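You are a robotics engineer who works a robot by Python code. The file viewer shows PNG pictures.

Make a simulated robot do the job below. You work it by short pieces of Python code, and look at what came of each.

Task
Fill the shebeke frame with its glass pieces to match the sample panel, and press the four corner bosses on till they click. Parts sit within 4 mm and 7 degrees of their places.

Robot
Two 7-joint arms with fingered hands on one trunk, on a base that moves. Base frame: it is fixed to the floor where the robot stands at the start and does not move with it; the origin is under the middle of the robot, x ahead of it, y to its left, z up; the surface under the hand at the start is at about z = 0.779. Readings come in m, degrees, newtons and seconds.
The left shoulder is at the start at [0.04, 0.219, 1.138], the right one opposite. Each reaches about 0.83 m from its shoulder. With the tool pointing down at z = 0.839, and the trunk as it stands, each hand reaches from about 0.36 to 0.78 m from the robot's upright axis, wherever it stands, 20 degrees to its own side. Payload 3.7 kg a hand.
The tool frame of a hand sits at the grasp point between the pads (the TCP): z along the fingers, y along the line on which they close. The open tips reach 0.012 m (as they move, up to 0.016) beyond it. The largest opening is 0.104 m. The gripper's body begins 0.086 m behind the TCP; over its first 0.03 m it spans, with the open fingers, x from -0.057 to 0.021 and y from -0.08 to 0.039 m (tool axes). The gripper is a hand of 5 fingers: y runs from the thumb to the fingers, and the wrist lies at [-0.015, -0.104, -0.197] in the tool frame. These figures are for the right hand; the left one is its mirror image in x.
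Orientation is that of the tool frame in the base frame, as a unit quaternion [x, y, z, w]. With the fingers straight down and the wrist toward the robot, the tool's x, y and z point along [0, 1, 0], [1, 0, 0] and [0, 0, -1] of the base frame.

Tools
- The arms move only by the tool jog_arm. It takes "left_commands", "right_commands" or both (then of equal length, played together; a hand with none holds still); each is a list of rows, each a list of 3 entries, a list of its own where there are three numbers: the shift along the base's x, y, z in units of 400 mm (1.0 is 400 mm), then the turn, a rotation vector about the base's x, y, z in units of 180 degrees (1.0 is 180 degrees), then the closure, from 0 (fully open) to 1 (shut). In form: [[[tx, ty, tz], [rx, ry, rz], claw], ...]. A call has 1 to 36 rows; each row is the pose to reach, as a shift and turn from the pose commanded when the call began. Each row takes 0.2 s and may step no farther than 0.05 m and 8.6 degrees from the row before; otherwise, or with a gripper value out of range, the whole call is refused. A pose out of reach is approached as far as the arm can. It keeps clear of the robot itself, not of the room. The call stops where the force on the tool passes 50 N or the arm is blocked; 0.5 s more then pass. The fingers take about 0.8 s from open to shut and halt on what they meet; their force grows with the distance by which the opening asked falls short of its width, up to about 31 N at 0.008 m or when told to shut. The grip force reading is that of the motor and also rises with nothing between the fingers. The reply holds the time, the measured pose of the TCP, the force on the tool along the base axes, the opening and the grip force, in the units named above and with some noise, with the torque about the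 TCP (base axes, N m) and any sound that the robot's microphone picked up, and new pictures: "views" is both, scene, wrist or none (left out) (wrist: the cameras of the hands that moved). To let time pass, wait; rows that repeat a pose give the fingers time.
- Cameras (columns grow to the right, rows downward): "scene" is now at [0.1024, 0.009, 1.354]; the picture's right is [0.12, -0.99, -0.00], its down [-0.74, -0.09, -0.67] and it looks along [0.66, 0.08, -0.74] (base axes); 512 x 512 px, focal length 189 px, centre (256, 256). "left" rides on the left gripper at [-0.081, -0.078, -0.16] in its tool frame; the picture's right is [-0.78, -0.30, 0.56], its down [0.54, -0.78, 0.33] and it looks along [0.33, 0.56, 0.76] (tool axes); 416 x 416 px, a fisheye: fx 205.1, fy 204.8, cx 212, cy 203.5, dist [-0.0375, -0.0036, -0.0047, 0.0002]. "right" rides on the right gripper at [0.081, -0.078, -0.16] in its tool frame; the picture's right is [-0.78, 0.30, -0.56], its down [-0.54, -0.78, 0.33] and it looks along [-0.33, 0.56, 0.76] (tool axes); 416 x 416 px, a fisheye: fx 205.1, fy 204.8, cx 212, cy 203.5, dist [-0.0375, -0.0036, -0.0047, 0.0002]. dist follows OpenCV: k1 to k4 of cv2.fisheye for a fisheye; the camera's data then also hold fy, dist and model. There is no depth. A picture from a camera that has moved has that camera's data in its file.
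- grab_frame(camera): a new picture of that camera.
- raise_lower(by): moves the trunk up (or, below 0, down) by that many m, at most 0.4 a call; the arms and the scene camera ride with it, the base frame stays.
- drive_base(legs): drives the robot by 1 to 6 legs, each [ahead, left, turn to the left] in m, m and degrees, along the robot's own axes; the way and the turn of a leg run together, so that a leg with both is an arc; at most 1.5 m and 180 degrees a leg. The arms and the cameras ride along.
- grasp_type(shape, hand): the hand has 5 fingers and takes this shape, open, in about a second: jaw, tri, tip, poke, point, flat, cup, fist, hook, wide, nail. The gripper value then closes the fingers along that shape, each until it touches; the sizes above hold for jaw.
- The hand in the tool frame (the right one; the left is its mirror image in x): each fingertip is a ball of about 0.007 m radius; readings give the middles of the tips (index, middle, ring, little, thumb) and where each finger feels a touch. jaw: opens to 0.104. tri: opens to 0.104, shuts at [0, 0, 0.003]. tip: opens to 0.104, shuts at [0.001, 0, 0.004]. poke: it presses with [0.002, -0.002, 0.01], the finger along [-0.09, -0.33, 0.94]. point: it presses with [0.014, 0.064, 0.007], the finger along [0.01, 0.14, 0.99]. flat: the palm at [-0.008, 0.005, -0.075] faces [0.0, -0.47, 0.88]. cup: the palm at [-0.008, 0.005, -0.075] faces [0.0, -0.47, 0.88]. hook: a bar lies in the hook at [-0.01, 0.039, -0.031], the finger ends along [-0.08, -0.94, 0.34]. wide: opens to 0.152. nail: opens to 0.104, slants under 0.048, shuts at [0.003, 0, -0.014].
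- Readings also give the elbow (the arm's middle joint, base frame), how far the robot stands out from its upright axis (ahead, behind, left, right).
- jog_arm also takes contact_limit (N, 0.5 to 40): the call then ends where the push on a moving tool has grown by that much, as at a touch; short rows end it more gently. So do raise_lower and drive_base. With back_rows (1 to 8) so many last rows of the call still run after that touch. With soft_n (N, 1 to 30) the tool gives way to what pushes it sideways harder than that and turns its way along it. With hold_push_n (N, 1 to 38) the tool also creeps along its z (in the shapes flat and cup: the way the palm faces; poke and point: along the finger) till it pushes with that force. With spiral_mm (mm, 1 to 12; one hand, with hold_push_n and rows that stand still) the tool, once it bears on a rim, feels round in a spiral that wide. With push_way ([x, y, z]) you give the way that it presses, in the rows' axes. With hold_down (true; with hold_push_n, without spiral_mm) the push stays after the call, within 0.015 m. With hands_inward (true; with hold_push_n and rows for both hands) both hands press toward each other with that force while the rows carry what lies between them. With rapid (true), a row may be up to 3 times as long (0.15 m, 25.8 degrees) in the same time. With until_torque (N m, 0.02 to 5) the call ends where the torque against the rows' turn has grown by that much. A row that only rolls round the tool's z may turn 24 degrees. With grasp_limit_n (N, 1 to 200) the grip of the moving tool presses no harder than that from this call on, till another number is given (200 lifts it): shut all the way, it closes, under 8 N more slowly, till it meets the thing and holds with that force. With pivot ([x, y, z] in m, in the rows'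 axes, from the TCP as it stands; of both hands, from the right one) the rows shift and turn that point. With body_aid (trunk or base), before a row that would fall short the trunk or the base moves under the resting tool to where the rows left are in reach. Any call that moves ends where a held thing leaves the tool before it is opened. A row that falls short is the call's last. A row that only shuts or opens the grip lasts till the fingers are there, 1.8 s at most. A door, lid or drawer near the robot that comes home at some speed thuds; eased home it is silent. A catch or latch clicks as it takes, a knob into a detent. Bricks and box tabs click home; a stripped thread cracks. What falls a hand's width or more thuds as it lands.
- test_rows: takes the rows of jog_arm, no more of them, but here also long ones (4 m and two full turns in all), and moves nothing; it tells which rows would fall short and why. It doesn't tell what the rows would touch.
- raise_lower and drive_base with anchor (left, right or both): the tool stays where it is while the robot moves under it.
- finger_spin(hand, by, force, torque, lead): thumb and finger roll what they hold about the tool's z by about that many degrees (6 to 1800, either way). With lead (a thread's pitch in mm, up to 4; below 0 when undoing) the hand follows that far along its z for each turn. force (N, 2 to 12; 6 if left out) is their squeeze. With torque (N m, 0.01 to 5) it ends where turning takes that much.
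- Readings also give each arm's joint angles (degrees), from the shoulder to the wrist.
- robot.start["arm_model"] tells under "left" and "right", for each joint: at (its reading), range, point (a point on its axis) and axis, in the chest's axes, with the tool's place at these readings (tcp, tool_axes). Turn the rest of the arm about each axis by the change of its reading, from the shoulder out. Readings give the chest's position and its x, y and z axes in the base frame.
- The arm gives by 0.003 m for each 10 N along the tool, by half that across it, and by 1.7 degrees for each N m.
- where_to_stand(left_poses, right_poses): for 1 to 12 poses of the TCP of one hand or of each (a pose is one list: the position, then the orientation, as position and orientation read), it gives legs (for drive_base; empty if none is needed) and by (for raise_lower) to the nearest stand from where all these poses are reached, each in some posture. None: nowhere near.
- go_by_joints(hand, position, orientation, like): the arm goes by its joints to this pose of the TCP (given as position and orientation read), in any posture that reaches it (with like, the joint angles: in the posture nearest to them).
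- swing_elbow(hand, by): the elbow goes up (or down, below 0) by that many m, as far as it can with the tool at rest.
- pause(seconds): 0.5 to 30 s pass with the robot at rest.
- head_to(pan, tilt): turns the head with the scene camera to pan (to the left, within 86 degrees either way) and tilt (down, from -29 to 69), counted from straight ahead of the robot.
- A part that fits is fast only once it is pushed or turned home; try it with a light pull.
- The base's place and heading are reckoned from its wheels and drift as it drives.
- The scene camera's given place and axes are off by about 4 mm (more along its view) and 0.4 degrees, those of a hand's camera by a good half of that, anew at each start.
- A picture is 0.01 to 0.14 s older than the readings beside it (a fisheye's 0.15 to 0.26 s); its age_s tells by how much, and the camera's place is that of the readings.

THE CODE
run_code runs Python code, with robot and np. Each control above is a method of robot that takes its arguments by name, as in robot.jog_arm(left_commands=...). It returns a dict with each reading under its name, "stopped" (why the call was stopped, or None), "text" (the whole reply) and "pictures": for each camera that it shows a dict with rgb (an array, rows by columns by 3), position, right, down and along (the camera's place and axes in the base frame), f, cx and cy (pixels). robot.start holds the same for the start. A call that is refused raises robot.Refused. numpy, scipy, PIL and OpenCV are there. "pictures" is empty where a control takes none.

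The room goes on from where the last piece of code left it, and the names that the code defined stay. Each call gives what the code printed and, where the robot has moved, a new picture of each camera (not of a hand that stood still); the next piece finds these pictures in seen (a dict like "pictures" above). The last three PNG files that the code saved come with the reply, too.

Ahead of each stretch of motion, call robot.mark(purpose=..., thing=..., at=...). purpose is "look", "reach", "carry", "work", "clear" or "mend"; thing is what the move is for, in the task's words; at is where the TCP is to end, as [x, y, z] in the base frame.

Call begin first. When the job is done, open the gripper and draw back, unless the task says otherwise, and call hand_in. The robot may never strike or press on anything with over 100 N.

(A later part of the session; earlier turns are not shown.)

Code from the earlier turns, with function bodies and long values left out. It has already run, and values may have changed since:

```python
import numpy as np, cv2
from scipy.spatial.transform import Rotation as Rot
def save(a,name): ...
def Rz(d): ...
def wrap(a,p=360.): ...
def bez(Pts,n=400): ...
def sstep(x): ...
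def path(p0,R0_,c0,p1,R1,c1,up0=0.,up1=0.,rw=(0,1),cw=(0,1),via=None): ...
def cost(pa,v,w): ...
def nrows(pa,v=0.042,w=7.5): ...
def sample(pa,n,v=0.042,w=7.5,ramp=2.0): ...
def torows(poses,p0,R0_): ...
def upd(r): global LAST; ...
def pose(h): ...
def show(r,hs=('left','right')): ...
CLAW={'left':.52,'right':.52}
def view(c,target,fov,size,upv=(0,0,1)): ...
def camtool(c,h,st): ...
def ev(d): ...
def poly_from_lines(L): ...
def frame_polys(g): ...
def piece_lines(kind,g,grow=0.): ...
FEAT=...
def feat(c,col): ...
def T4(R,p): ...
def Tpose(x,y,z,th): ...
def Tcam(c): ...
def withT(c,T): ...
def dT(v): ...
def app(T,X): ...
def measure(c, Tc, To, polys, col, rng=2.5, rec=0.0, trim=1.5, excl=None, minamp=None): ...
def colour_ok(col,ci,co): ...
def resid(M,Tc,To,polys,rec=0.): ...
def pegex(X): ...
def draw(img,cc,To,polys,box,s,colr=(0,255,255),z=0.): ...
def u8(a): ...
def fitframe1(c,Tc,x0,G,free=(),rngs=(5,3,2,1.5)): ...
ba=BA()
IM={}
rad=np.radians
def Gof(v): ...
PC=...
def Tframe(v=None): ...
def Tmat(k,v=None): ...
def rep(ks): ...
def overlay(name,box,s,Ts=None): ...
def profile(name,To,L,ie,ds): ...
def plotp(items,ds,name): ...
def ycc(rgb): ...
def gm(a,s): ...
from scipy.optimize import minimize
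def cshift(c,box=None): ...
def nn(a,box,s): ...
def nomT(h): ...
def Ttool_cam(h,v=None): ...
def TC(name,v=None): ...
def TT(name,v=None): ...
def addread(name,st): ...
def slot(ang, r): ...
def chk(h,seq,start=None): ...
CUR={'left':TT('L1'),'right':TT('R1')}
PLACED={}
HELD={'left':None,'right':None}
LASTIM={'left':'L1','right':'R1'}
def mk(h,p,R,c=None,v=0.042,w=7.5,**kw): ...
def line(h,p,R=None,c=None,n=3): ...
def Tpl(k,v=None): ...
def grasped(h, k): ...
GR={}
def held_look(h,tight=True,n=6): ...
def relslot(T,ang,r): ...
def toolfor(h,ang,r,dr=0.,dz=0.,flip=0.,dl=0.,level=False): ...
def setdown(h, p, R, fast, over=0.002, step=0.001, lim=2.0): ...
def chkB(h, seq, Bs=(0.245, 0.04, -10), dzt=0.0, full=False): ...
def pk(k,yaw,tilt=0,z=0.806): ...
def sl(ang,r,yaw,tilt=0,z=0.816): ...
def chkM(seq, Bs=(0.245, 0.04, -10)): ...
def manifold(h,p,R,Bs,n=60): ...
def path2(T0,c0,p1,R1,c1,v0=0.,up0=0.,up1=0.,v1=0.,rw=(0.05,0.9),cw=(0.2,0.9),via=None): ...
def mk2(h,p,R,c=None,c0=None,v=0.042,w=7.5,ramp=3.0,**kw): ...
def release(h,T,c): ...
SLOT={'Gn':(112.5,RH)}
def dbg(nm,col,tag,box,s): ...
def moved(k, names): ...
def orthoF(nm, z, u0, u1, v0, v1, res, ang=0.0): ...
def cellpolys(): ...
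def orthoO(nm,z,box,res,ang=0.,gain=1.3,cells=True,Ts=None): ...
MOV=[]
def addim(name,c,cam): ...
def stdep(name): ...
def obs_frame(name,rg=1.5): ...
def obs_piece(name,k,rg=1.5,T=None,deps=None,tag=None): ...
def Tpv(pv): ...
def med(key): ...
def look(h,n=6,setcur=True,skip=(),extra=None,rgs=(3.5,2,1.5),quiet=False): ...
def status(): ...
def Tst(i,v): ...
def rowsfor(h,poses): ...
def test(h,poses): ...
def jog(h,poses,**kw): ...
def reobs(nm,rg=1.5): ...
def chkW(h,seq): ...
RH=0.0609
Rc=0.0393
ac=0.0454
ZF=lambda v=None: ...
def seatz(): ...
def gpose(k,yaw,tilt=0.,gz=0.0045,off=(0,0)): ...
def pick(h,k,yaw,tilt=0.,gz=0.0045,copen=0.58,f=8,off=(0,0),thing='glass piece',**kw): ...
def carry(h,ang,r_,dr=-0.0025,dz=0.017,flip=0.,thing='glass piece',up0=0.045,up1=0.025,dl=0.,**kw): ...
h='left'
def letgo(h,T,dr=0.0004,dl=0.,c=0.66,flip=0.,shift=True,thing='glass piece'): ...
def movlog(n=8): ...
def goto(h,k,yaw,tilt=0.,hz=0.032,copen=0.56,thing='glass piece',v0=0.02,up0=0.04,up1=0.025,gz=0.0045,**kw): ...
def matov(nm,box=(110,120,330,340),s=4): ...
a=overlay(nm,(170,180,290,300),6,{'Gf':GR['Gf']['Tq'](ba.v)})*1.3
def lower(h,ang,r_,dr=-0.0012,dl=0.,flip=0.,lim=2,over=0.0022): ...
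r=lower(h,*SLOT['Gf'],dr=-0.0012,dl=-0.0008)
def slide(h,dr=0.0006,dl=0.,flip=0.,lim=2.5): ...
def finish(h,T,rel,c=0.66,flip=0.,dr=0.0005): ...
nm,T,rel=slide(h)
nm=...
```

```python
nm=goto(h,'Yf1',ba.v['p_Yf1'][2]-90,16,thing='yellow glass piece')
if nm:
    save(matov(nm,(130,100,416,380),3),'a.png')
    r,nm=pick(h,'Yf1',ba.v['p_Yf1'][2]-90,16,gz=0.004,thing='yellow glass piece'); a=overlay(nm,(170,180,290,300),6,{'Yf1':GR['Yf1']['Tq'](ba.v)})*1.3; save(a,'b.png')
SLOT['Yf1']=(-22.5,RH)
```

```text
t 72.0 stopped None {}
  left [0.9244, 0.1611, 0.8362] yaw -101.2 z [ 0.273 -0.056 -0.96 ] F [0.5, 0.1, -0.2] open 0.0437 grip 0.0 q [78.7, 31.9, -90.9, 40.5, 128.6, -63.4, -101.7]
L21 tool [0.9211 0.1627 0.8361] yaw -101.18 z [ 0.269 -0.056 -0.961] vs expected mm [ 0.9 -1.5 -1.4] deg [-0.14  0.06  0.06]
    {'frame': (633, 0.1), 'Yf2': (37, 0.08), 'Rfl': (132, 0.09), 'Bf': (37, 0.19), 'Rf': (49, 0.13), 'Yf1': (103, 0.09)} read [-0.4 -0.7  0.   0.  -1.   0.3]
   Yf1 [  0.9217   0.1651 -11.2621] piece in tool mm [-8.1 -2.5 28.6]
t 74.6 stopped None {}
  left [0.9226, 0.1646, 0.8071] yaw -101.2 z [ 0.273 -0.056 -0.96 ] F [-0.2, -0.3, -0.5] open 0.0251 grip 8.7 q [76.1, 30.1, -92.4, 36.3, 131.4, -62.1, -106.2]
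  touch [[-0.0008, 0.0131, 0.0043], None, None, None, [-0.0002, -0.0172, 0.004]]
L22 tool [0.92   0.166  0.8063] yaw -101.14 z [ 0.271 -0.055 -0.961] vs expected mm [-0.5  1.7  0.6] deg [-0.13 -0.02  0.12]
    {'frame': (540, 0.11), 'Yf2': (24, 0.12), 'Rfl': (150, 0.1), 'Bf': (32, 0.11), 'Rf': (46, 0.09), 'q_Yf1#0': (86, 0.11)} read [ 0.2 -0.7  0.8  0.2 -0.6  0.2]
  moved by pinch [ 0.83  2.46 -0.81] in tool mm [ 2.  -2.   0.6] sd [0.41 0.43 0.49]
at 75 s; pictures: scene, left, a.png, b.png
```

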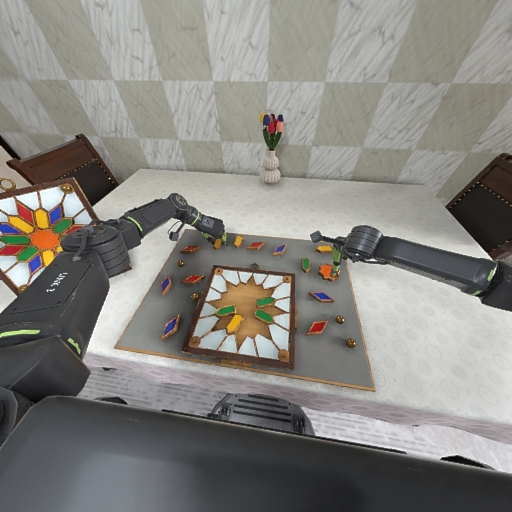

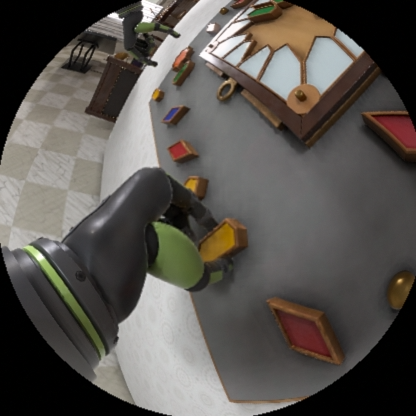

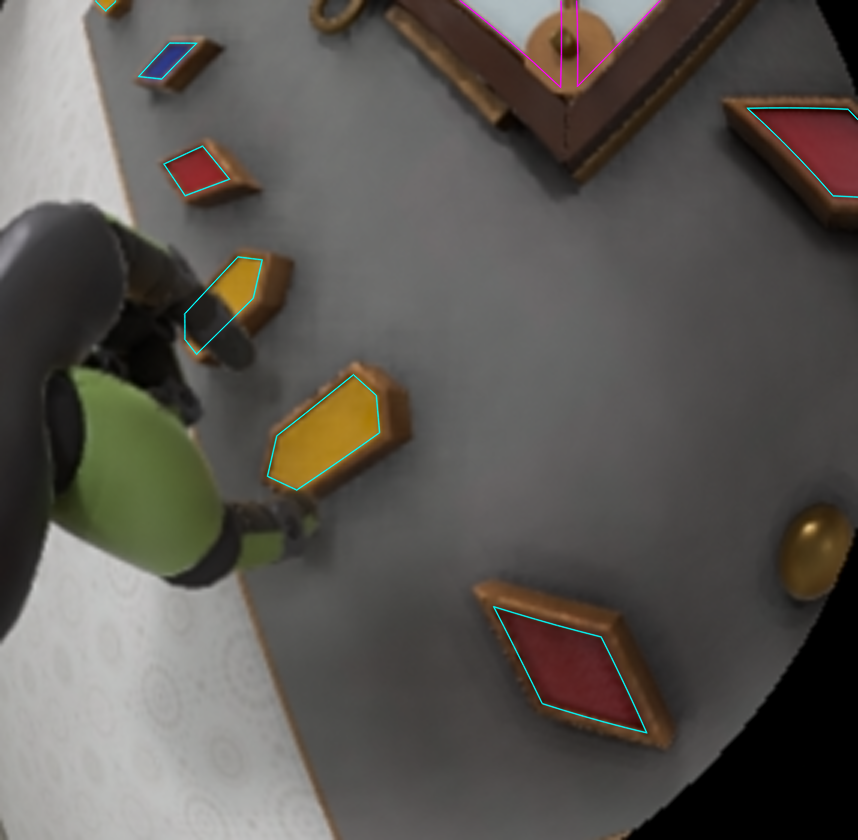

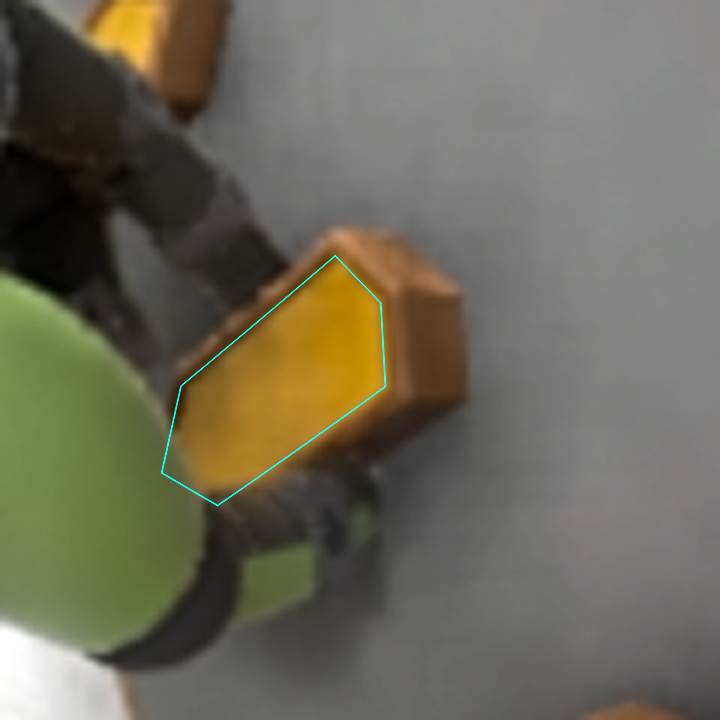

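```python
ALPHA={'left':1.,'right':1.}; ZSTOP={'left':False,'right':False}
def jog(h,poses,**kw):
    T0=CUR[h].copy(); rows=rowsfor(h,poses); r=upd(robot.jog_arm(**{h+'_commands':rows},**kw)); CLAW[h]=poses[-1][2]
    L=np.linalg.norm(poses[-1][0]-T0[:3,3]); CUR[h]=T4(poses[-1][1],poses[-1][0]); ALPHA[h]=0.3 if L>0.06 else 0.7; ZSTOP[h]=False
    if r['stopped'] is not None:
        import re; m=re.search(r'row (\d+)',r['stopped']); i=min(int(m.group(1))-1,len(poses)-1) if m else len(poses)-1
        vertical=i>=2 and np.linalg.norm((poses[i][0]-poses[i-2][0])[:2])<2e-4
        CUR[h]=T4(poses[i][1],poses[i][0]); CLAW[h]=poses[i][2]; ZSTOP[h]=True
        if not vertical: ALPHA[h]=1.
    MOV.append(dict(h=h,im=LASTIM[h],T0=T0,poses=poses,rows=rows,stopped=r['stopped'],t=r['time'],r={k:v for k,v in r.items() if k!='pictures'}))
    r_=dict(r); r_['stopped']=r['stopped'] and r['stopped'][:75]; show(r_,(h,)); return r
_look0=look
SEEN={}
def look(h,n=6,setcur=True,**kw):
    nm=_look0(h,n,setcur=False,**kw); T=TT(nm); SEEN[h]=T
    if setcur:
        a=ALPHA[h]; C=CUR[h]; p=C[:3,3]+a*(T[:3,3]-C[:3,3])
        if ZSTOP[h]: p[2]=T[2,3]
        R=Rot.from_rotvec(max(a,0.5)*Rot.from_matrix(T[:3,:3]@C[:3,:3].T).as_rotvec()).as_matrix()@C[:3,:3]; CUR[h]=T4(R,p); ALPHA[h]=0.5; ZSTOP[h]=False
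    return nm
nm,T=carry(h,*SLOT['Yf1'],dr=-0.002,dl=0.0005,dz=0.019,thing='yellow glass piece'); status()
if nm: save(overlay(nm,(120,100,380,360),4,{'Yf1':T,**{k:Tpl(k) for k in PLACED}}),'b.png')
```

```text
t 77.6 stopped None {}
  left [0.6767, 0.0187, 0.8372] yaw -122.4 z [ 0.232 -0.146 -0.962] F [0.0, 0.6, -0.7] open 0.0251 grip 8.1 q [85.1, 41.3, -106.1, 104.8, 108.4, -39.1, -68.6]
L23 tool [0.6747 0.0199 0.8371] yaw -122.28 z [ 0.233 -0.142 -0.962] vs expected mm [ 0.8 -0.9  1.9] deg [ 0.43  0.   -0.05]
    {'frame': (1552, 0.11), 'Yf2': (37, 0.23), 'Bf': (34, 0.21), 'Rr': (45, 0.1), 'Rf': (45, 0.16), 's_Gn#3': (160, 0.09), 's_Yl#0': (149, 0.12), 's_Gl#0': (90, 0.09), 's_Gf#0': (98, 0.09), 'h_Yf1#23': (84, 0.07)} read [ 0.4 -1.   0.5  0.9 -0.4  0. ]
  slip mm [-0.03 -0.09  0.02] deg [ 0.16  0.92 -0.39] sd [0.71 0.74 0.76] piece z axis [ 0.012 -0.019  1.   ]
REL (out,left,up,deg) [-0.85  0.11 20.8  -0.38]
placed {'Gn': [0.5, -1.02, 2.02], 'Yl': [0.75, 0.14, -0.98], 'Gl': [0.21, -0.48, 0.55], 'Gf': [1.54, -0.28, 1.39]} dzp [0.0082]
at 78 s; pictures: scene, left, b.png
```

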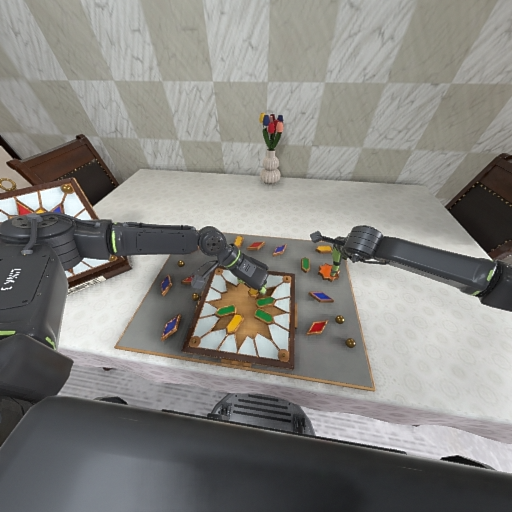

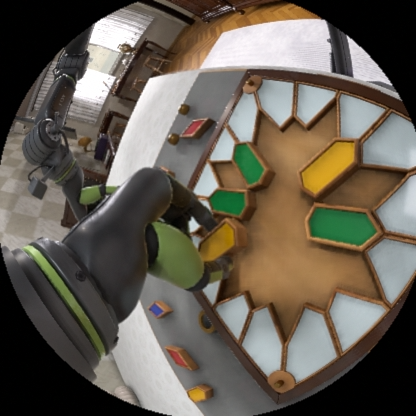

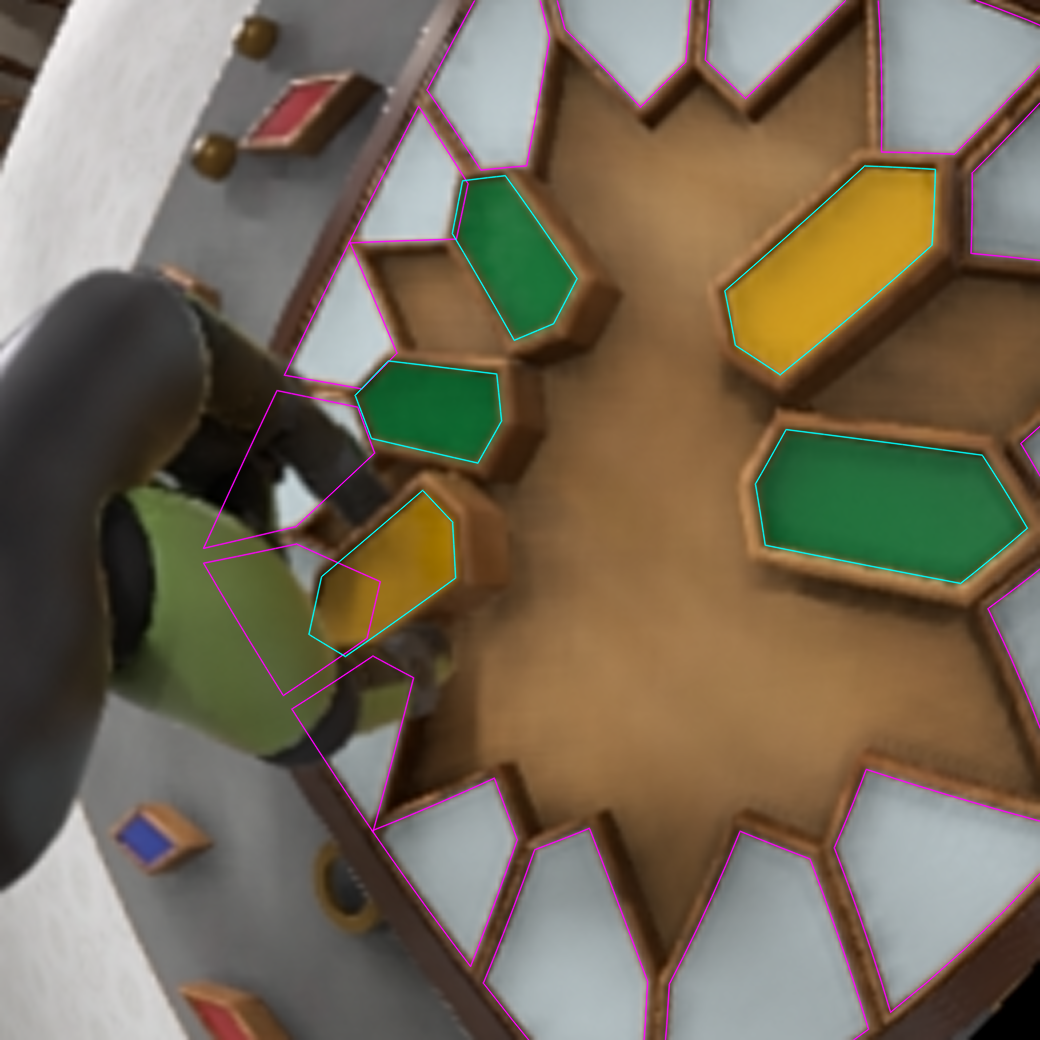

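```python
def lower(h,ang,r_,dr=-0.0012,dl=0.,flip=0.,lim=2,over=0.003):
    p,R=toolfor(h,ang,r_,dr=dr,dl=dl,flip=flip); H=CUR[h][2,3]-p[2]; ps=[]; z=H-0.0012
    while z>0.005: ps.append((p+[0,0,z],R,1.0)); z-=0.004 if len(ps)>1 else 0.0025
    ps+=[(p+[0,0,dz],R,1.0) for dz in np.arange(0.0035,-over-1e-4,-0.0013) if dz<H]
    return jog(h,ps,contact_limit=lim)
def seat(h,k,dr=-0.001,dl=0.):
    r=lower(h,*SLOT[k],dr=dr,dl=dl); nm,T=held_look(h); rel=relslot(T,*SLOT[k]); print('REL',rel)
    return nm,T,rel
nm,T,rel=seat(h,'Yf1',dr=-0.001,dl=0.0006)
save(overlay(nm,(160,160,300,300),7,{'Yf1':T,**{k:Tpl(k) for k in PLACED}})*1.3,'a.png')
if abs(rel[2])<1.6 and abs(rel[0])<2.5 and abs(rel[1])<1.6: nm=finish(h,T,rel)
movlog(4)
```

```text
t 80.3 stopped stopped in row 10 (left hand): the force on the tool changed by as much as  {}
  left [0.6771, 0.0182, 0.8161] yaw -121.8 z [ 0.243 -0.144 -0.959] F [1.4, -0.4, 1.4] open 0.025 grip 8.1 q [82.7, 40.8, -106.6, 103.8, 106.1, -37.2, -68.6]
L24 tool [0.6747 0.02   0.816 ] yaw -121.73 z [ 0.241 -0.14  -0.96 ] vs expected mm [-0.2 -0.3  2.7] deg [ 0.19 -0.44  0.15]
    {'frame': (1525, 0.11), 'Yf2': (34, 0.21), 'Bf': (32, 0.16), 'Rf': (46, 0.15), 's_Gn#3': (187, 0.08), 's_Yl#0': (168, 0.07), 's_Gl#0': (80, 0.13), 's_Gf#0': (102, 0.07), 'h_Yf1#24': (86, 0.07)} read [-0.2 -1.3  0.3  0.4 -0.8 -0.2]
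  slip mm [ 0.01 -0.31  0.06] deg [-0.28  0.69  0.99] sd [0.68 0.73 0.76] piece z axis [ 0.005 -0.009  1.   ]
REL [-0.88 -0.04 -0.29  1.6 ]
t 81.7 stopped None {}
  left [0.6775, 0.0179, 0.8168] yaw -123.3 z [ 0.236 -0.149 -0.96 ] F [-0.1, 0.1, 0.1] open 0.0349 grip 0.0 q [82.3, 40.7, -105.8, 103.0, 107.7, -38.7, -71.3]
L25 tool [0.6755 0.0201 0.8171] yaw -123.25 z [ 0.237 -0.146 -0.961] vs expected mm [-0.4  0.5  0.9] deg [ 0.09 -0.08  0.09]
    {'frame': (1534, 0.1), 'Yf2': (35, 0.23), 'Bf': (31, 0.19), 'Rf': (45, 0.14), 's_Gn#3': (183, 0.08), 's_Yl#0': (164, 0.07), 's_Gl#0': (74, 0.47), 's_Gf#0': (100, 0.07), 's_Yf1#0': (78, 0.1)} read [-0.1 -1.9 -0.   0.7 -0.4  0.1]
placed {'Gn': [0.47, -1.02, 1.94], 'Yl': [0.75, 0.12, -1.05], 'Gl': [0.2, -0.59, 0.74], 'Gf': [1.35, -0.36, 1.09], 'Yf1': [-0.3, 0.69, 0.94]} dzp [0.0083]
L21 L22 cmd [ -0.6   1.6 -30.4] seen-cmd [-0.5  1.7  0.6] read-cmd [-1.2  1.9  1.3] 
L22 L23 cmd [-246.2 -145.    28.7] seen-cmd [ 0.8 -1.1  1.9] read-cmd [ 0.3 -0.9  1.4] 
L23 L24 cmd [  0.7  -0.2 -22.5] seen-cmd [-0.7  0.3  1.4] read-cmd [-0.3 -0.3  1.4] stop
L24 L25 cmd [ 1.3 -0.5  0.2] seen-cmd [-0.4  0.8  0.9] read-cmd [-0.9  0.2  0.5]
at 82 s; pictures: scene, left, a.png
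```

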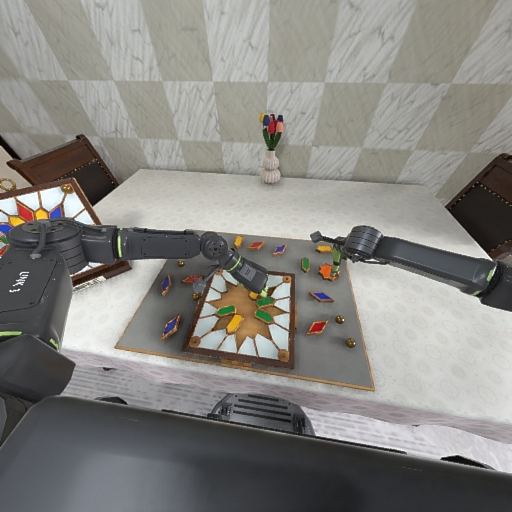

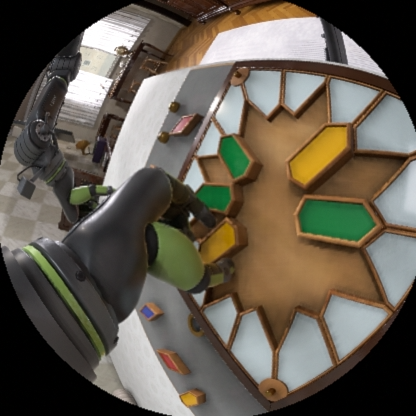

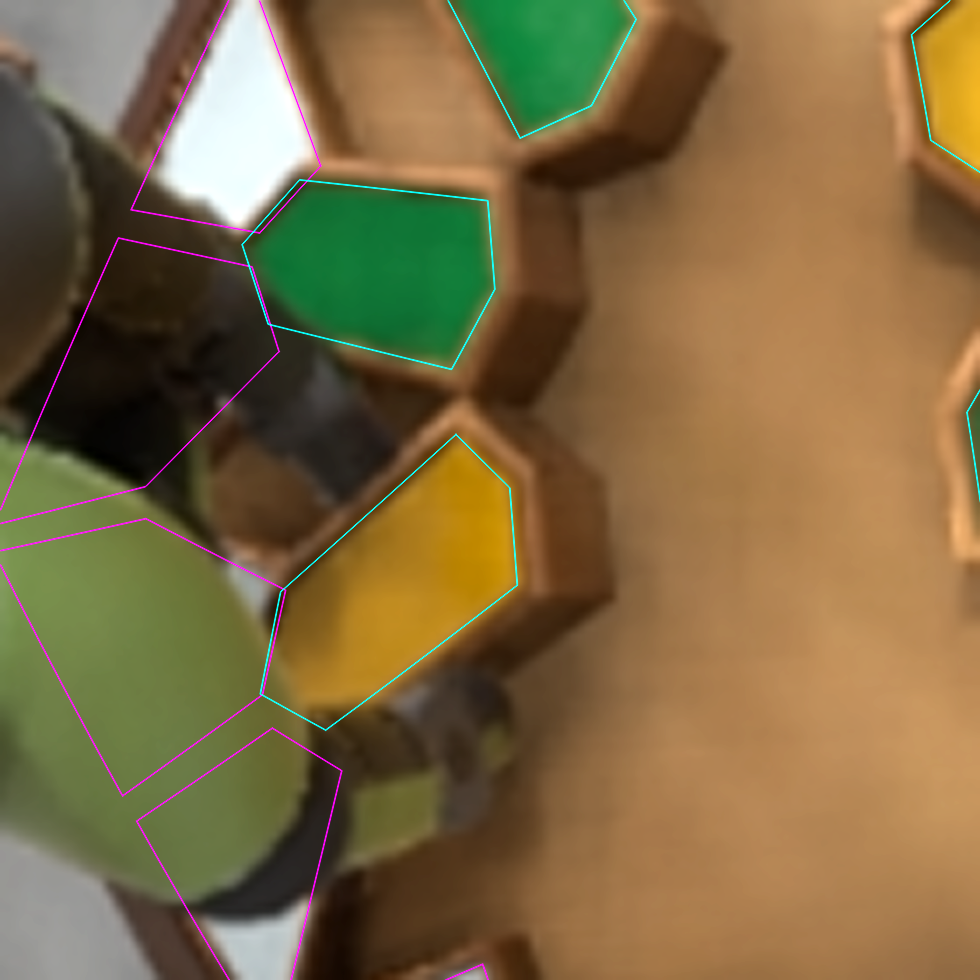

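```python
ba.blocks.pop(('L25',PLACED['Gl'])); ba.solve([PLACED['Gl']],it=2); print(relslot(Tpl('Gl'),*SLOT['Gl']))
moved('Gl',['L25']); print(relslot(Tpl('Gl'),*SLOT['Gl']),med(('L25',PLACED['Gl'])))
save(overlay('L25',(170,120,330,290),6,{k:Tpl(k) for k in PLACED})*1.3,'b.png')
nm=goto(h,'Yf2',ba.v['p_Yf2'][2]+90-360,16,thing='yellow glass piece')
if nm: save(matov(nm,(130,100,416,380),3),'a.png')
```

```text
[ 0.15 -0.54  0.    0.68]
[ 0.43 -1.15  0.    0.73] 0.12805517441405315
t 84.3 stopped None {}
  left [0.9336, 0.0817, 0.8384] yaw -102.9 z [ 0.267 -0.068 -0.961] F [0.5, -0.1, 0.0] open 0.0454 grip 0.0 q [78.5, 18.5, -89.6, 28.3, 127.4, -64.1, -101.6]
L26 tool [0.9303 0.0815 0.8372] yaw -102.82 z [ 0.266 -0.067 -0.962] vs expected mm [ 0.8 -0.4 -0.2] deg [-0.36  0.16 -0.28]
    {'frame': (629, 0.12), 'Gr': (45, 0.05), 'Bf': (53, 0.21), 'Rf': (74, 0.12), 's_Yf1#0': (67, 0.14), 'Yf2': (103, 0.1)} read [-0.5  1.   1.3  0.1 -0.3 -0.4]
   Yf2 [  0.9307   0.0826 167.4615] piece in tool mm [-7.7 -1.1 29.9]
at 84 s; pictures: scene, left, b.png, a.png
```

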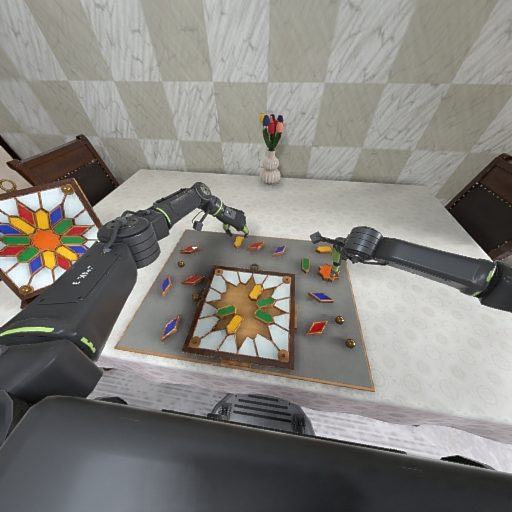

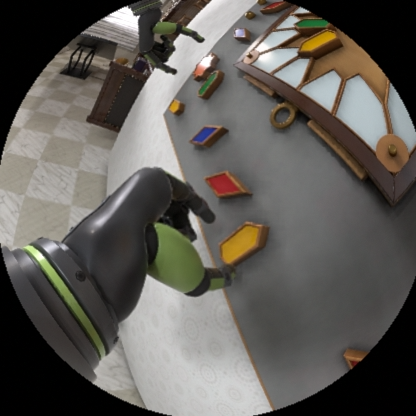

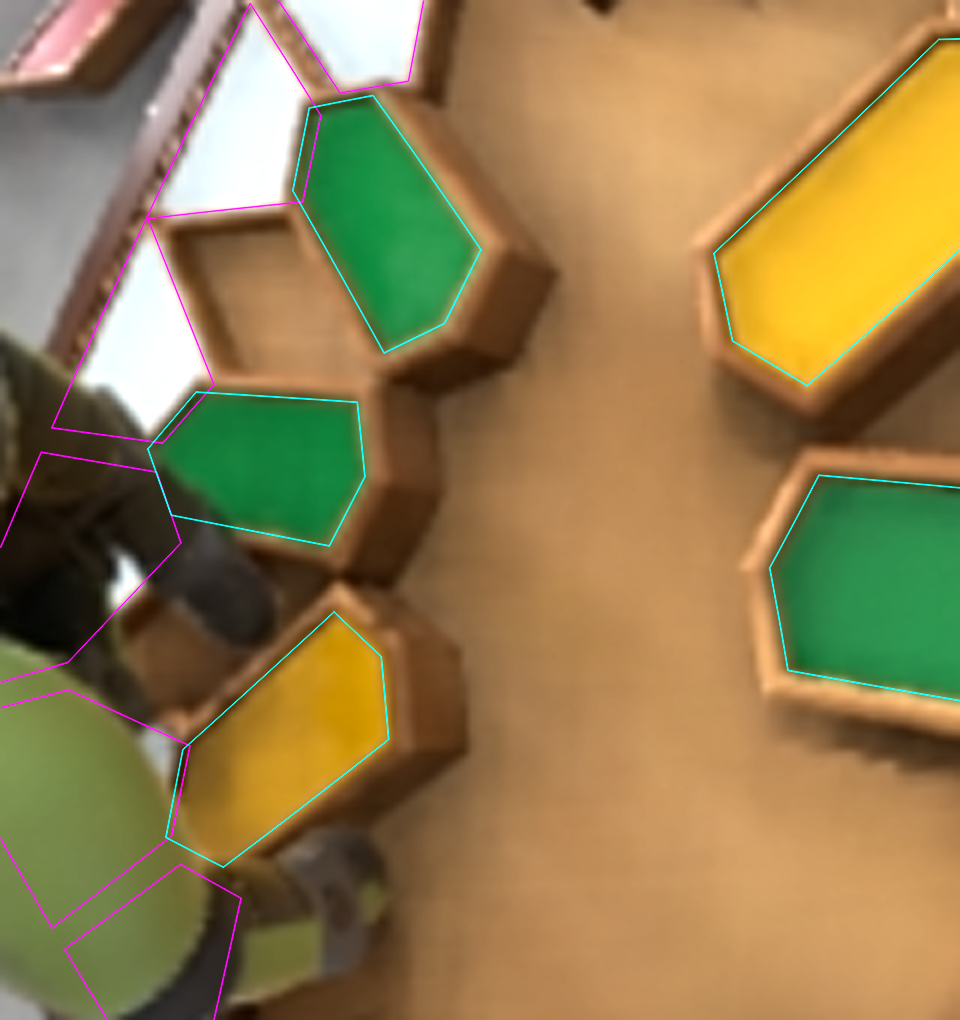

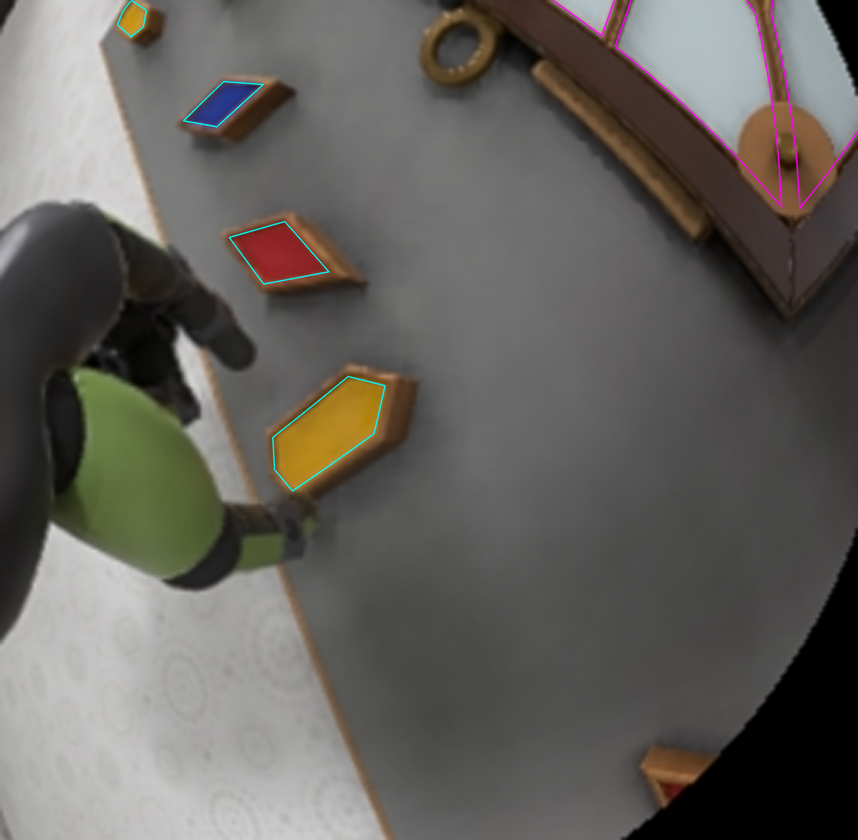

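```python
FEAT['orange']=(.5,-1,.44)
for nm_ in IM:
    IM[nm_].pop('F_orange',None)
    if (nm_,'star') in ba.blocks: obs_piece(nm_,'star',1.5)
h='right'; ALPHA[h]=1.; nm=look(h); print(ba.v['p_star'],ba.v['gstar'])
r,nm=pick(h,'star',ba.v['p_star'][2]-22.5,0,gz=0.0042,copen=0.27,thing='orange star glass piece'); print(r['right_fingertips'])
a=overlay(nm,(150,190,270,310),6,{'star':GR['star']['Tq'](ba.v)})*1.2; save(np.hstack([a,dbg(nm,'orange',GR['star']['qv'],(150,190,270,310),6)]),'b.png')
```

```text
R11 tool [ 0.7535 -0.2478  0.8524] yaw -20.64 z [-0.003 -0.003 -1.   ] vs expected mm [-1.6 -1.4 -7.9] deg [0.16 0.33 0.13]
    {'frame': (105, 0.14), 'Gr': (111, 0.12), 'Br': (118, 0.11), 'Bf': (83, 0.14), 'Yr': (79, 0.09), 'star': (164, 0.18)} read [-1.5  1.   0.3  1.  -0.   0.8]
[ 0.75437493 -0.2473406   1.39310861] [0.024979]
t 87.8 stopped None {}
  right [0.7567, -0.247, 0.8078] yaw -21.2 z [ 0.007 -0.003 -1.   ] F [0.3, -0.6, 0.4] open 0.057 grip 7.7 q [72.3, 42.4, -93.2, 99.5, -143.8, 68.2, -97.9]
  touch [[0.0018, 0.0324, 0.0045], None, None, None, [0.0005, -0.0301, 0.0027]]
R12 tool [ 0.7546 -0.2462  0.8067] yaw -21.16 z [ 0.003 -0.002 -1.   ] vs expected mm [-0.7  1.5  1. ] deg [-0.1  -0.16 -0.05]
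    {'frame': (46, 0.35), 'Gr': (134, 0.14), 'Br': (144, 0.09), 'Bf': (91, 0.14), 'Yr': (86, 0.07), 'q_star#0': (138, 0.16)} read [ 0.3  0.5  0.9  0.9 -0.2  0. ]
  moved by pinch [1.26 0.62 0.03] in tool mm [-0.1  1.1  0.3] sd [0.46 0.46 0.22]
[[0.0005, 0.0362, 0.0034], [-0.0091, -0.0038, -0.0558], [-0.0249, -0.0051, -0.064], [-0.0372, -0.0059, -0.0693], [0.0007, -0.0356, 0.0034]]
at 88 s; pictures: scene, right, b.png
```

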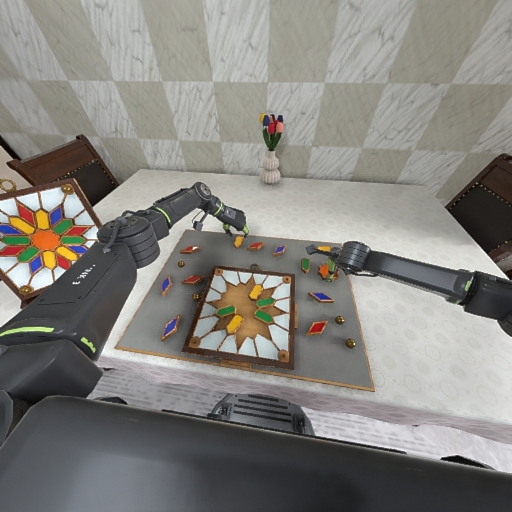

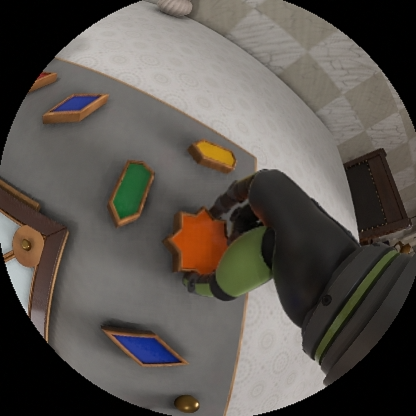

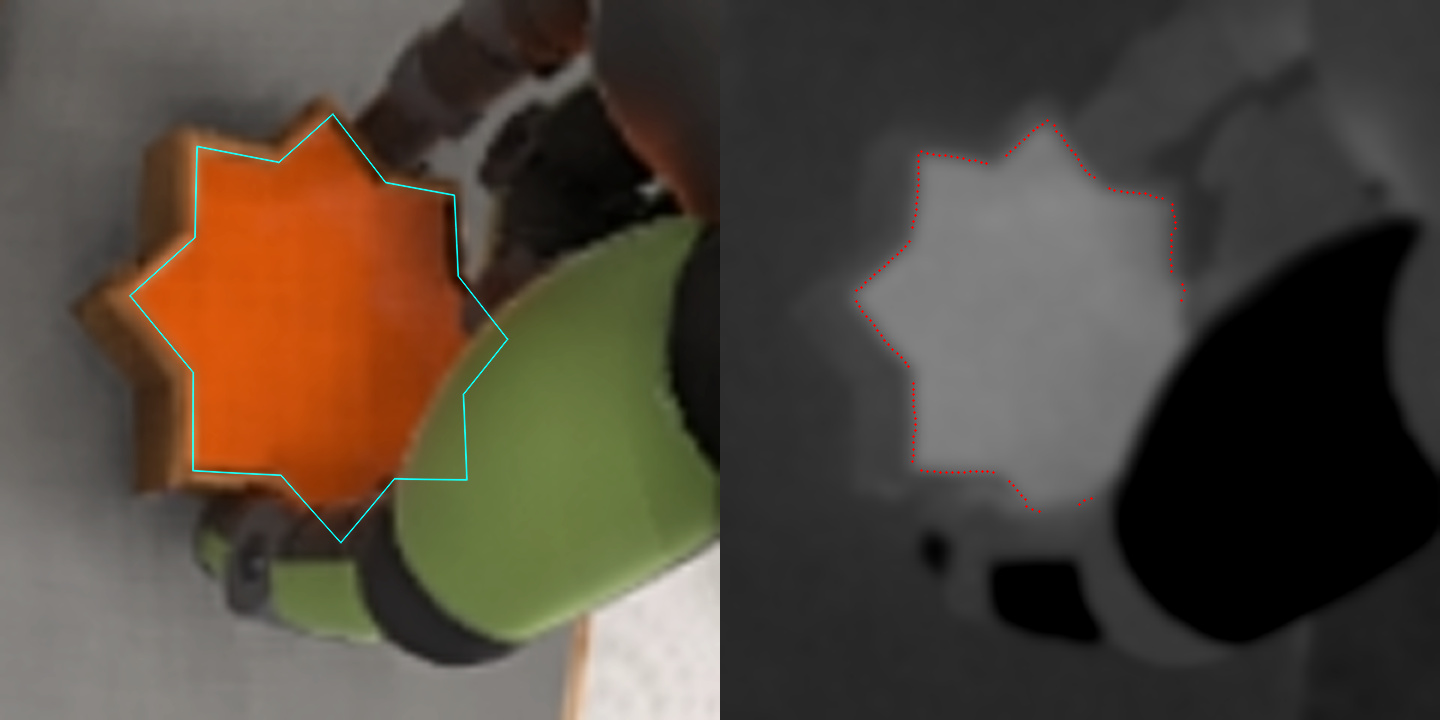

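```python
GAPH=0.0005
def outer(kind):
    g=dict(h_w=0.0113,h_t=0.0216,h_b=0.0247,r_w=0.0123,s_w=Rc/np.sqrt(2)-0.00375)
    return poly_from_lines(piece_lines(kind,g,0.00375-GAPH))
def dense(V,n=12): return np.concatenate([np.linspace(V[i],V[(i+1)%len(V)],n,endpoint=False) for i in range(len(V))])
def sdf(V,X):
    A=V[None];B=np.roll(V,-1,0)[None];P=X[:,None]; t=np.clip(np.sum((P-A)*(B-A),-1)/np.sum((B-A)**2,-1),0,1); d=np.linalg.norm(P-A-t[...,None]*(B-A),axis=-1).min(1)
    c=((A[...,1]>P[...,1])!=(B[...,1]>P[...,1]))&(P[...,0]<(B[...,0]-A[...,0])*(P[...,1]-A[...,1])/(B[...,1]-A[...,1]+1e-15)+A[...,0])
    return np.where(c.sum(1)%2==1,-d,d)
def tf2(V,x,y,th): return V@Rz(th)[:2,:2].T+[x,y]
def wall():
    L=[]
    for k in range(8):
        d1=(Rc*np.sin(rad(22.5))+ac*np.sin(rad(45)))+0.0004; d2=(Rc*np.cos(rad(22.5))+ac+Rc*np.sin(rad(22.5)))*np.sqrt(.5)+0.0004
        L+=[(45*k-67.5,d1),(45*k+67.5,d1),(45*k-22.5,d2),(45*k+67.5,d2)]
    f=ba.v['frame']; return tf2(poly_from_lines(L),f[0],f[1],f[3])
def clear(k,x,y,th,usewall=True):
    V=tf2(outer(PC[k][0]),x,y,th); D=dense(V,3); out={}
    for j in PLACED:
        if j==k: continue
        p=ba.v[PLACED[j]]
        if np.hypot(p[0]-x,p[1]-y)>0.1: continue
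        W=tf2(outer(PC[j][0]),*p); d=min(sdf(W,D).min(),sdf(V,dense(W,3)).min())
        if d<0.006: out[j]=d
    if usewall and PC[k][0]!='star':
        W=wall(); out['wall']=min((-sdf(W,D)).min(),sdf(V,W).min())
    return out
def best(k,flip=0.,usewall=True,x0=(0,0,0)):
    sp,sa=slot(*SLOT[k])
    def pose_(u): P=sp[:2]+u[0]*1e-3*ev(sa)+u[1]*1e-3*ev(sa+90); return P[0],P[1],sa+u[2]
    def f(u):
        c=np.array(list(clear(k,*pose_(u),usewall).values()))*1e3; return np.log(np.sum(np.exp(-c*6)))/6+0.01*np.sum(np.square(u))
    s=minimize(f,x0,method='Nelder-Mead',options=dict(xatol=.02,fatol=.002,initial_simplex=np.array(x0)+np.r_[np.zeros((1,3)),np.eye(3)*.5]))
    return s.x,{j:round(float(d*1e3),2) for j,d in clear(k,*pose_(s.x),usewall).items()}
def clr(k,T,usewall=True): return {j:round(float(d*1e3),2) for j,d in clear(k,T[0,3],T[1,3],np.degrees(np.arctan2(T[1,0],T[0,0])),usewall).items()}
for k in PLACED: print(k,clr(k,Tpl(k)))
SLOT['star']=(45,0.); u,c=best('star'); print(u,c)
nm,T=carry(h,45,0.,dr=u[0]*1e-3,dl=u[1]*1e-3,flip=u[2],dz=0.021,thing='orange star glass piece'); status()
if nm:
    print(clr('star',T),best('star'))
    save(overlay(nm,(60,110,320,370),4,{'star':T,**{k:Tpl(k) for k in PLACED}}),'b.png')
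```

```text
Gn {'Yl': 3.47, 'wall': 0.25}
Yl {'Gn': 3.47, 'wall': 0.24}
Gl {'Gf': 1.28, 'Yf1': 2.84, 'wall': -0.18}
Gf {'Gl': 1.28, 'wall': -0.25}
Yf1 {'Gl': 2.84, 'wall': 0.23}
[-0.06213988 -0.11577598  0.36643535] {'Gn': 0.4, 'Yl': 1.25, 'Gl': 0.6, 'Gf': 1.68, 'Yf1': 0.47}
t 91.5 stopped None {}
  right [0.6297, 0.0505, 0.837] yaw 12.1 z [ 0.004  0.002 -1.   ] F [-0.1, -0.1, -0.6] open 0.0572 grip 7.8 q [73.1, 10.8, -98.6, 115.6, -147.5, 84.2, -92.5]
R13 tool [0.6267 0.0517 0.8364] yaw 12.20 z [ 0.003  0.002 -1.   ] vs expected mm [ 0.5 -1.1 -1.2] deg [ 0.1  -0.05  0.06]
    {'frame': (1474, 0.12), 'Bn': (70, 0.06), 'Bl': (49, 0.11), 'Rr': (55, 0.23), 'Rl': (67, 0.18), 's_Gn#3': (129, 0.09), 's_Yl#0': (137, 0.09), 's_Gf#0': (59, 0.08), 'h_star#13': (138, 0.14)} read [ 0.5 -0.1  0.6  0.1 -0.2 -0.4]
  slip mm [ 0.24  0.07 -0.03] deg [-1.17  0.94 -0.23] sd [0.53 0.59 0.32] piece z axis [0.002 0.024 1.   ]
REL (out,left,up,deg) [-0.02 -1.13 19.79  0.2 ]
placed {'Gn': [0.43, -1.02, 1.94], 'Yl': [0.71, 0.14, -1.04], 'Gl': [0.39, -1.21, 0.61], 'Gf': [1.32, -0.37, 1.09], 'Yf1': [-0.33, 0.67, 0.98]} dzp [0.0083]
{'Gn': 1.46, 'Yl': 2.09, 'Gl': -0.38, 'Gf': 1.03, 'Yf1': -0.56} (array([-0.06908422, -0.1128342 ,  0.36375332]), {'Gn': 0.4, 'Yl': 1.24, 'Gl': 0.6, 'Gf': 1.67, 'Yf1': 0.46})
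at 92 s; pictures: scene, right, b.png
```

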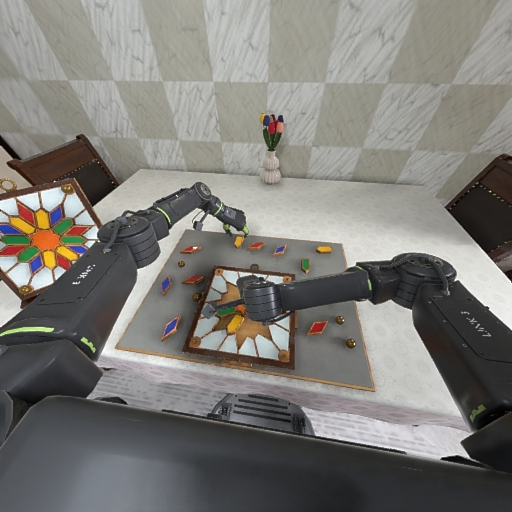

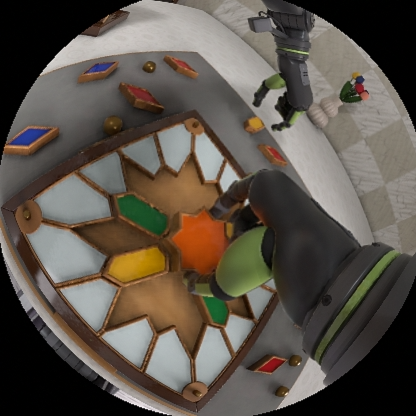

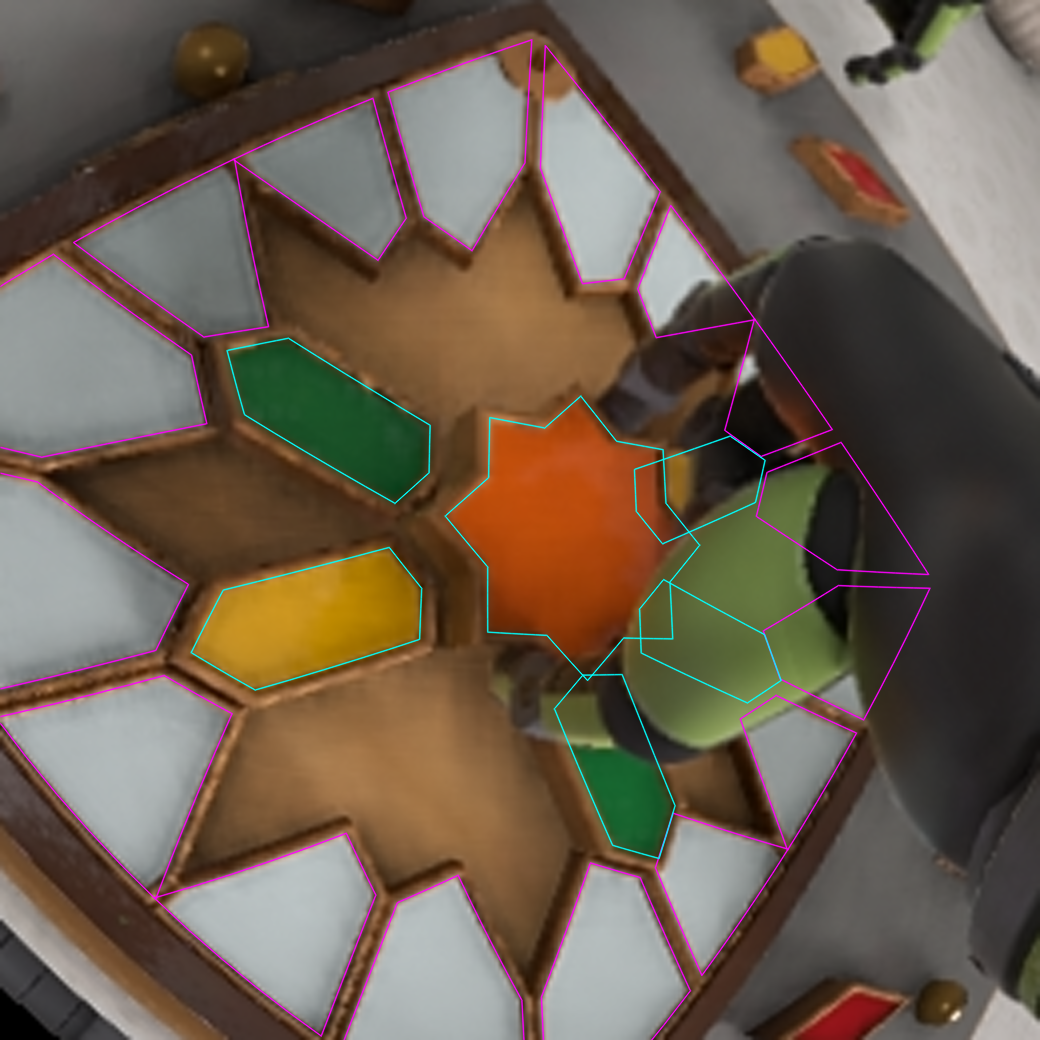

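```python
def align(h,u,dz,n=2,lim=2,flip=0.):
    k=HELD[h]; p,R=toolfor(h,*SLOT[k],dr=u[0]*1e-3,dl=u[1]*1e-3,flip=u[2]+flip,dz=dz); z0=CUR[h][2,3]
    ps=[(np.r_[p[:2],z0+(p[2]-z0)*t],R,1.0) for t in np.arange(1,n+1)/n]
    r=jog(h,ps,contact_limit=lim); nm,T=held_look(h); rel=relslot(T,*SLOT[k]); rel[3]=wrap(rel[3]-flip); print('REL',rel,clr(k,T)); return nm,T,rel
u,c=best('star'); nm,T,rel=align(h,u,0.0158)
```

```text
t 92.2 stopped None {}
  right [0.6298, 0.0507, 0.8317] yaw 12.3 z [ 0.003  0.    -1.   ] F [0.0, -0.1, -0.9] open 0.0572 grip 7.8 q [72.7, 10.6, -99.0, 115.2, -148.1, 84.0, -92.3]
R14 tool [0.6257 0.0518 0.8334] yaw 12.22 z [ 0.003  0.002 -1.   ] vs expected mm [-0.4 -0.7  0.9] deg [ 0.06 -0.02 -0.15]
    {'frame': (1528, 0.12), 'Bn': (70, 0.05), 'Bl': (50, 0.15), 'Rr': (54, 0.2), 'Rl': (66, 0.13), 's_Gn#3': (131, 0.08), 's_Yl#0': (137, 0.08), 's_Gf#0': (58, 0.14), 'h_star#14': (138, 0.15)} read [ 0.5 -1.1 -1.5 -0.4  0.3  0.8]
  slip mm [ 0.21  0.11 -0.04] deg [-1.14  0.74 -0.29] sd [0.53 0.59 0.32] piece z axis [-0.001  0.022  1.   ]
REL [-0.84 -0.35 16.79  0.15] {'Gn': 0.68, 'Yl': 0.97, 'Gl': 0.4, 'Gf': 1.0, 'Yf1': 0.12}
at 92 s; pictures: scene, right
```

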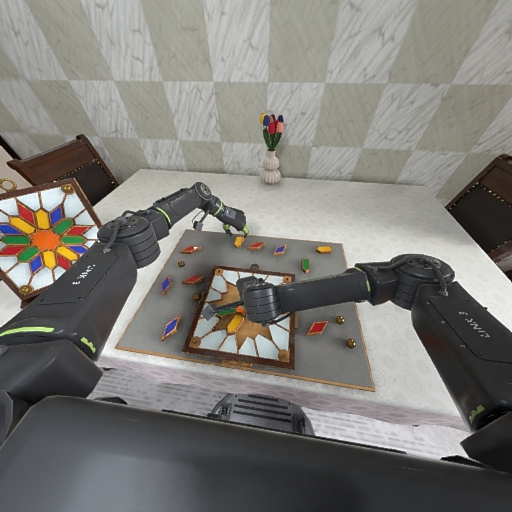

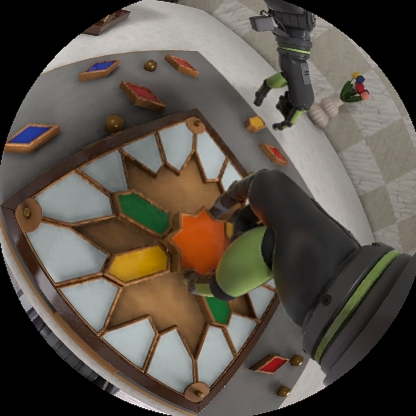

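```python
def insert(h,u,flip=0.,lim=2,over=0.003,zend=0.):
    k=HELD[h]; p,R=toolfor(h,*SLOT[k],dr=u[0]*1e-3,dl=u[1]*1e-3,flip=u[2]+flip); H=CUR[h][2,3]-p[2]; zs=[]; z=H-0.0008
    while z>zend-over: zs.append(z); z-=0.0013 if (z>0.0118 or z<0.004) else 0.0028
    r=jog(h,[(p+[0,0,z],R,1.0) for z in zs],contact_limit=lim); nm,T=held_look(h); rel=relslot(T,*SLOT[k]); rel[3]=wrap(rel[3]-flip); print('REL',rel,clr(k,T)); return nm,T,rel
nm,T,rel=insert(h,(-0.15,0.15,0.3)); status()
save(overlay(nm,(100,160,280,340),6,{'star':T,**{k:Tpl(k) for k in PLACED}}),'b.png')
```

```text
t 93.6 stopped stopped in row 4 (right hand): the force on the tool changed by as much as  {}
  right [0.6291, 0.0523, 0.831] yaw 12.3 z [ 0.003  0.    -1.   ] F [-0.2, -0.1, -0.4] open 0.0568 grip 8.3 q [72.6, 10.4, -99.1, 114.9, -148.2, 83.8, -92.3]
   Gn shifted by [-0.73  0.55 -0.19] n 132
R15 tool [0.6266 0.0525 0.8307] yaw 12.20 z [ 0.003  0.002 -1.   ] vs expected mm [ 0.6 -0.1  2.3] deg [ 0.02  0.   -0.16]
    {'frame': (1514, 0.12), 'Bn': (70, 0.07), 'Bl': (50, 0.16), 'Rr': (55, 0.21), 'Rl': (66, 0.15), 's_Gn#4': (132, 0.05), 's_Yl#0': (139, 0.15), 's_Gf#0': (60, 0.08), 'h_star#15': (138, 0.14)} read [-0.7  0.3  0.5 -0.3  0.2  0.8]
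  slip mm [ 0.1   0.18 -0.05] deg [-1.02  0.42 -0.45] sd [0.52 0.62 0.32] piece z axis [-0.004  0.017  1.   ]
REL [ 0.16 -0.24 14.06 -0.03] {'Gn': 1.5, 'Yl': 1.4, 'Gl': 0.56, 'Gf': 1.82, 'Yf1': 0.14}
placed {'Gn': [1.11, -0.45, 1.76], 'Yl': [0.74, 0.16, -1.01], 'Gl': [0.38, -1.21, 0.61], 'Gf': [1.29, -0.37, 1.04], 'Yf1': [-0.34, 0.66, 0.97]} dzp [0.0083]
at 94 s; pictures: scene, b.png
```

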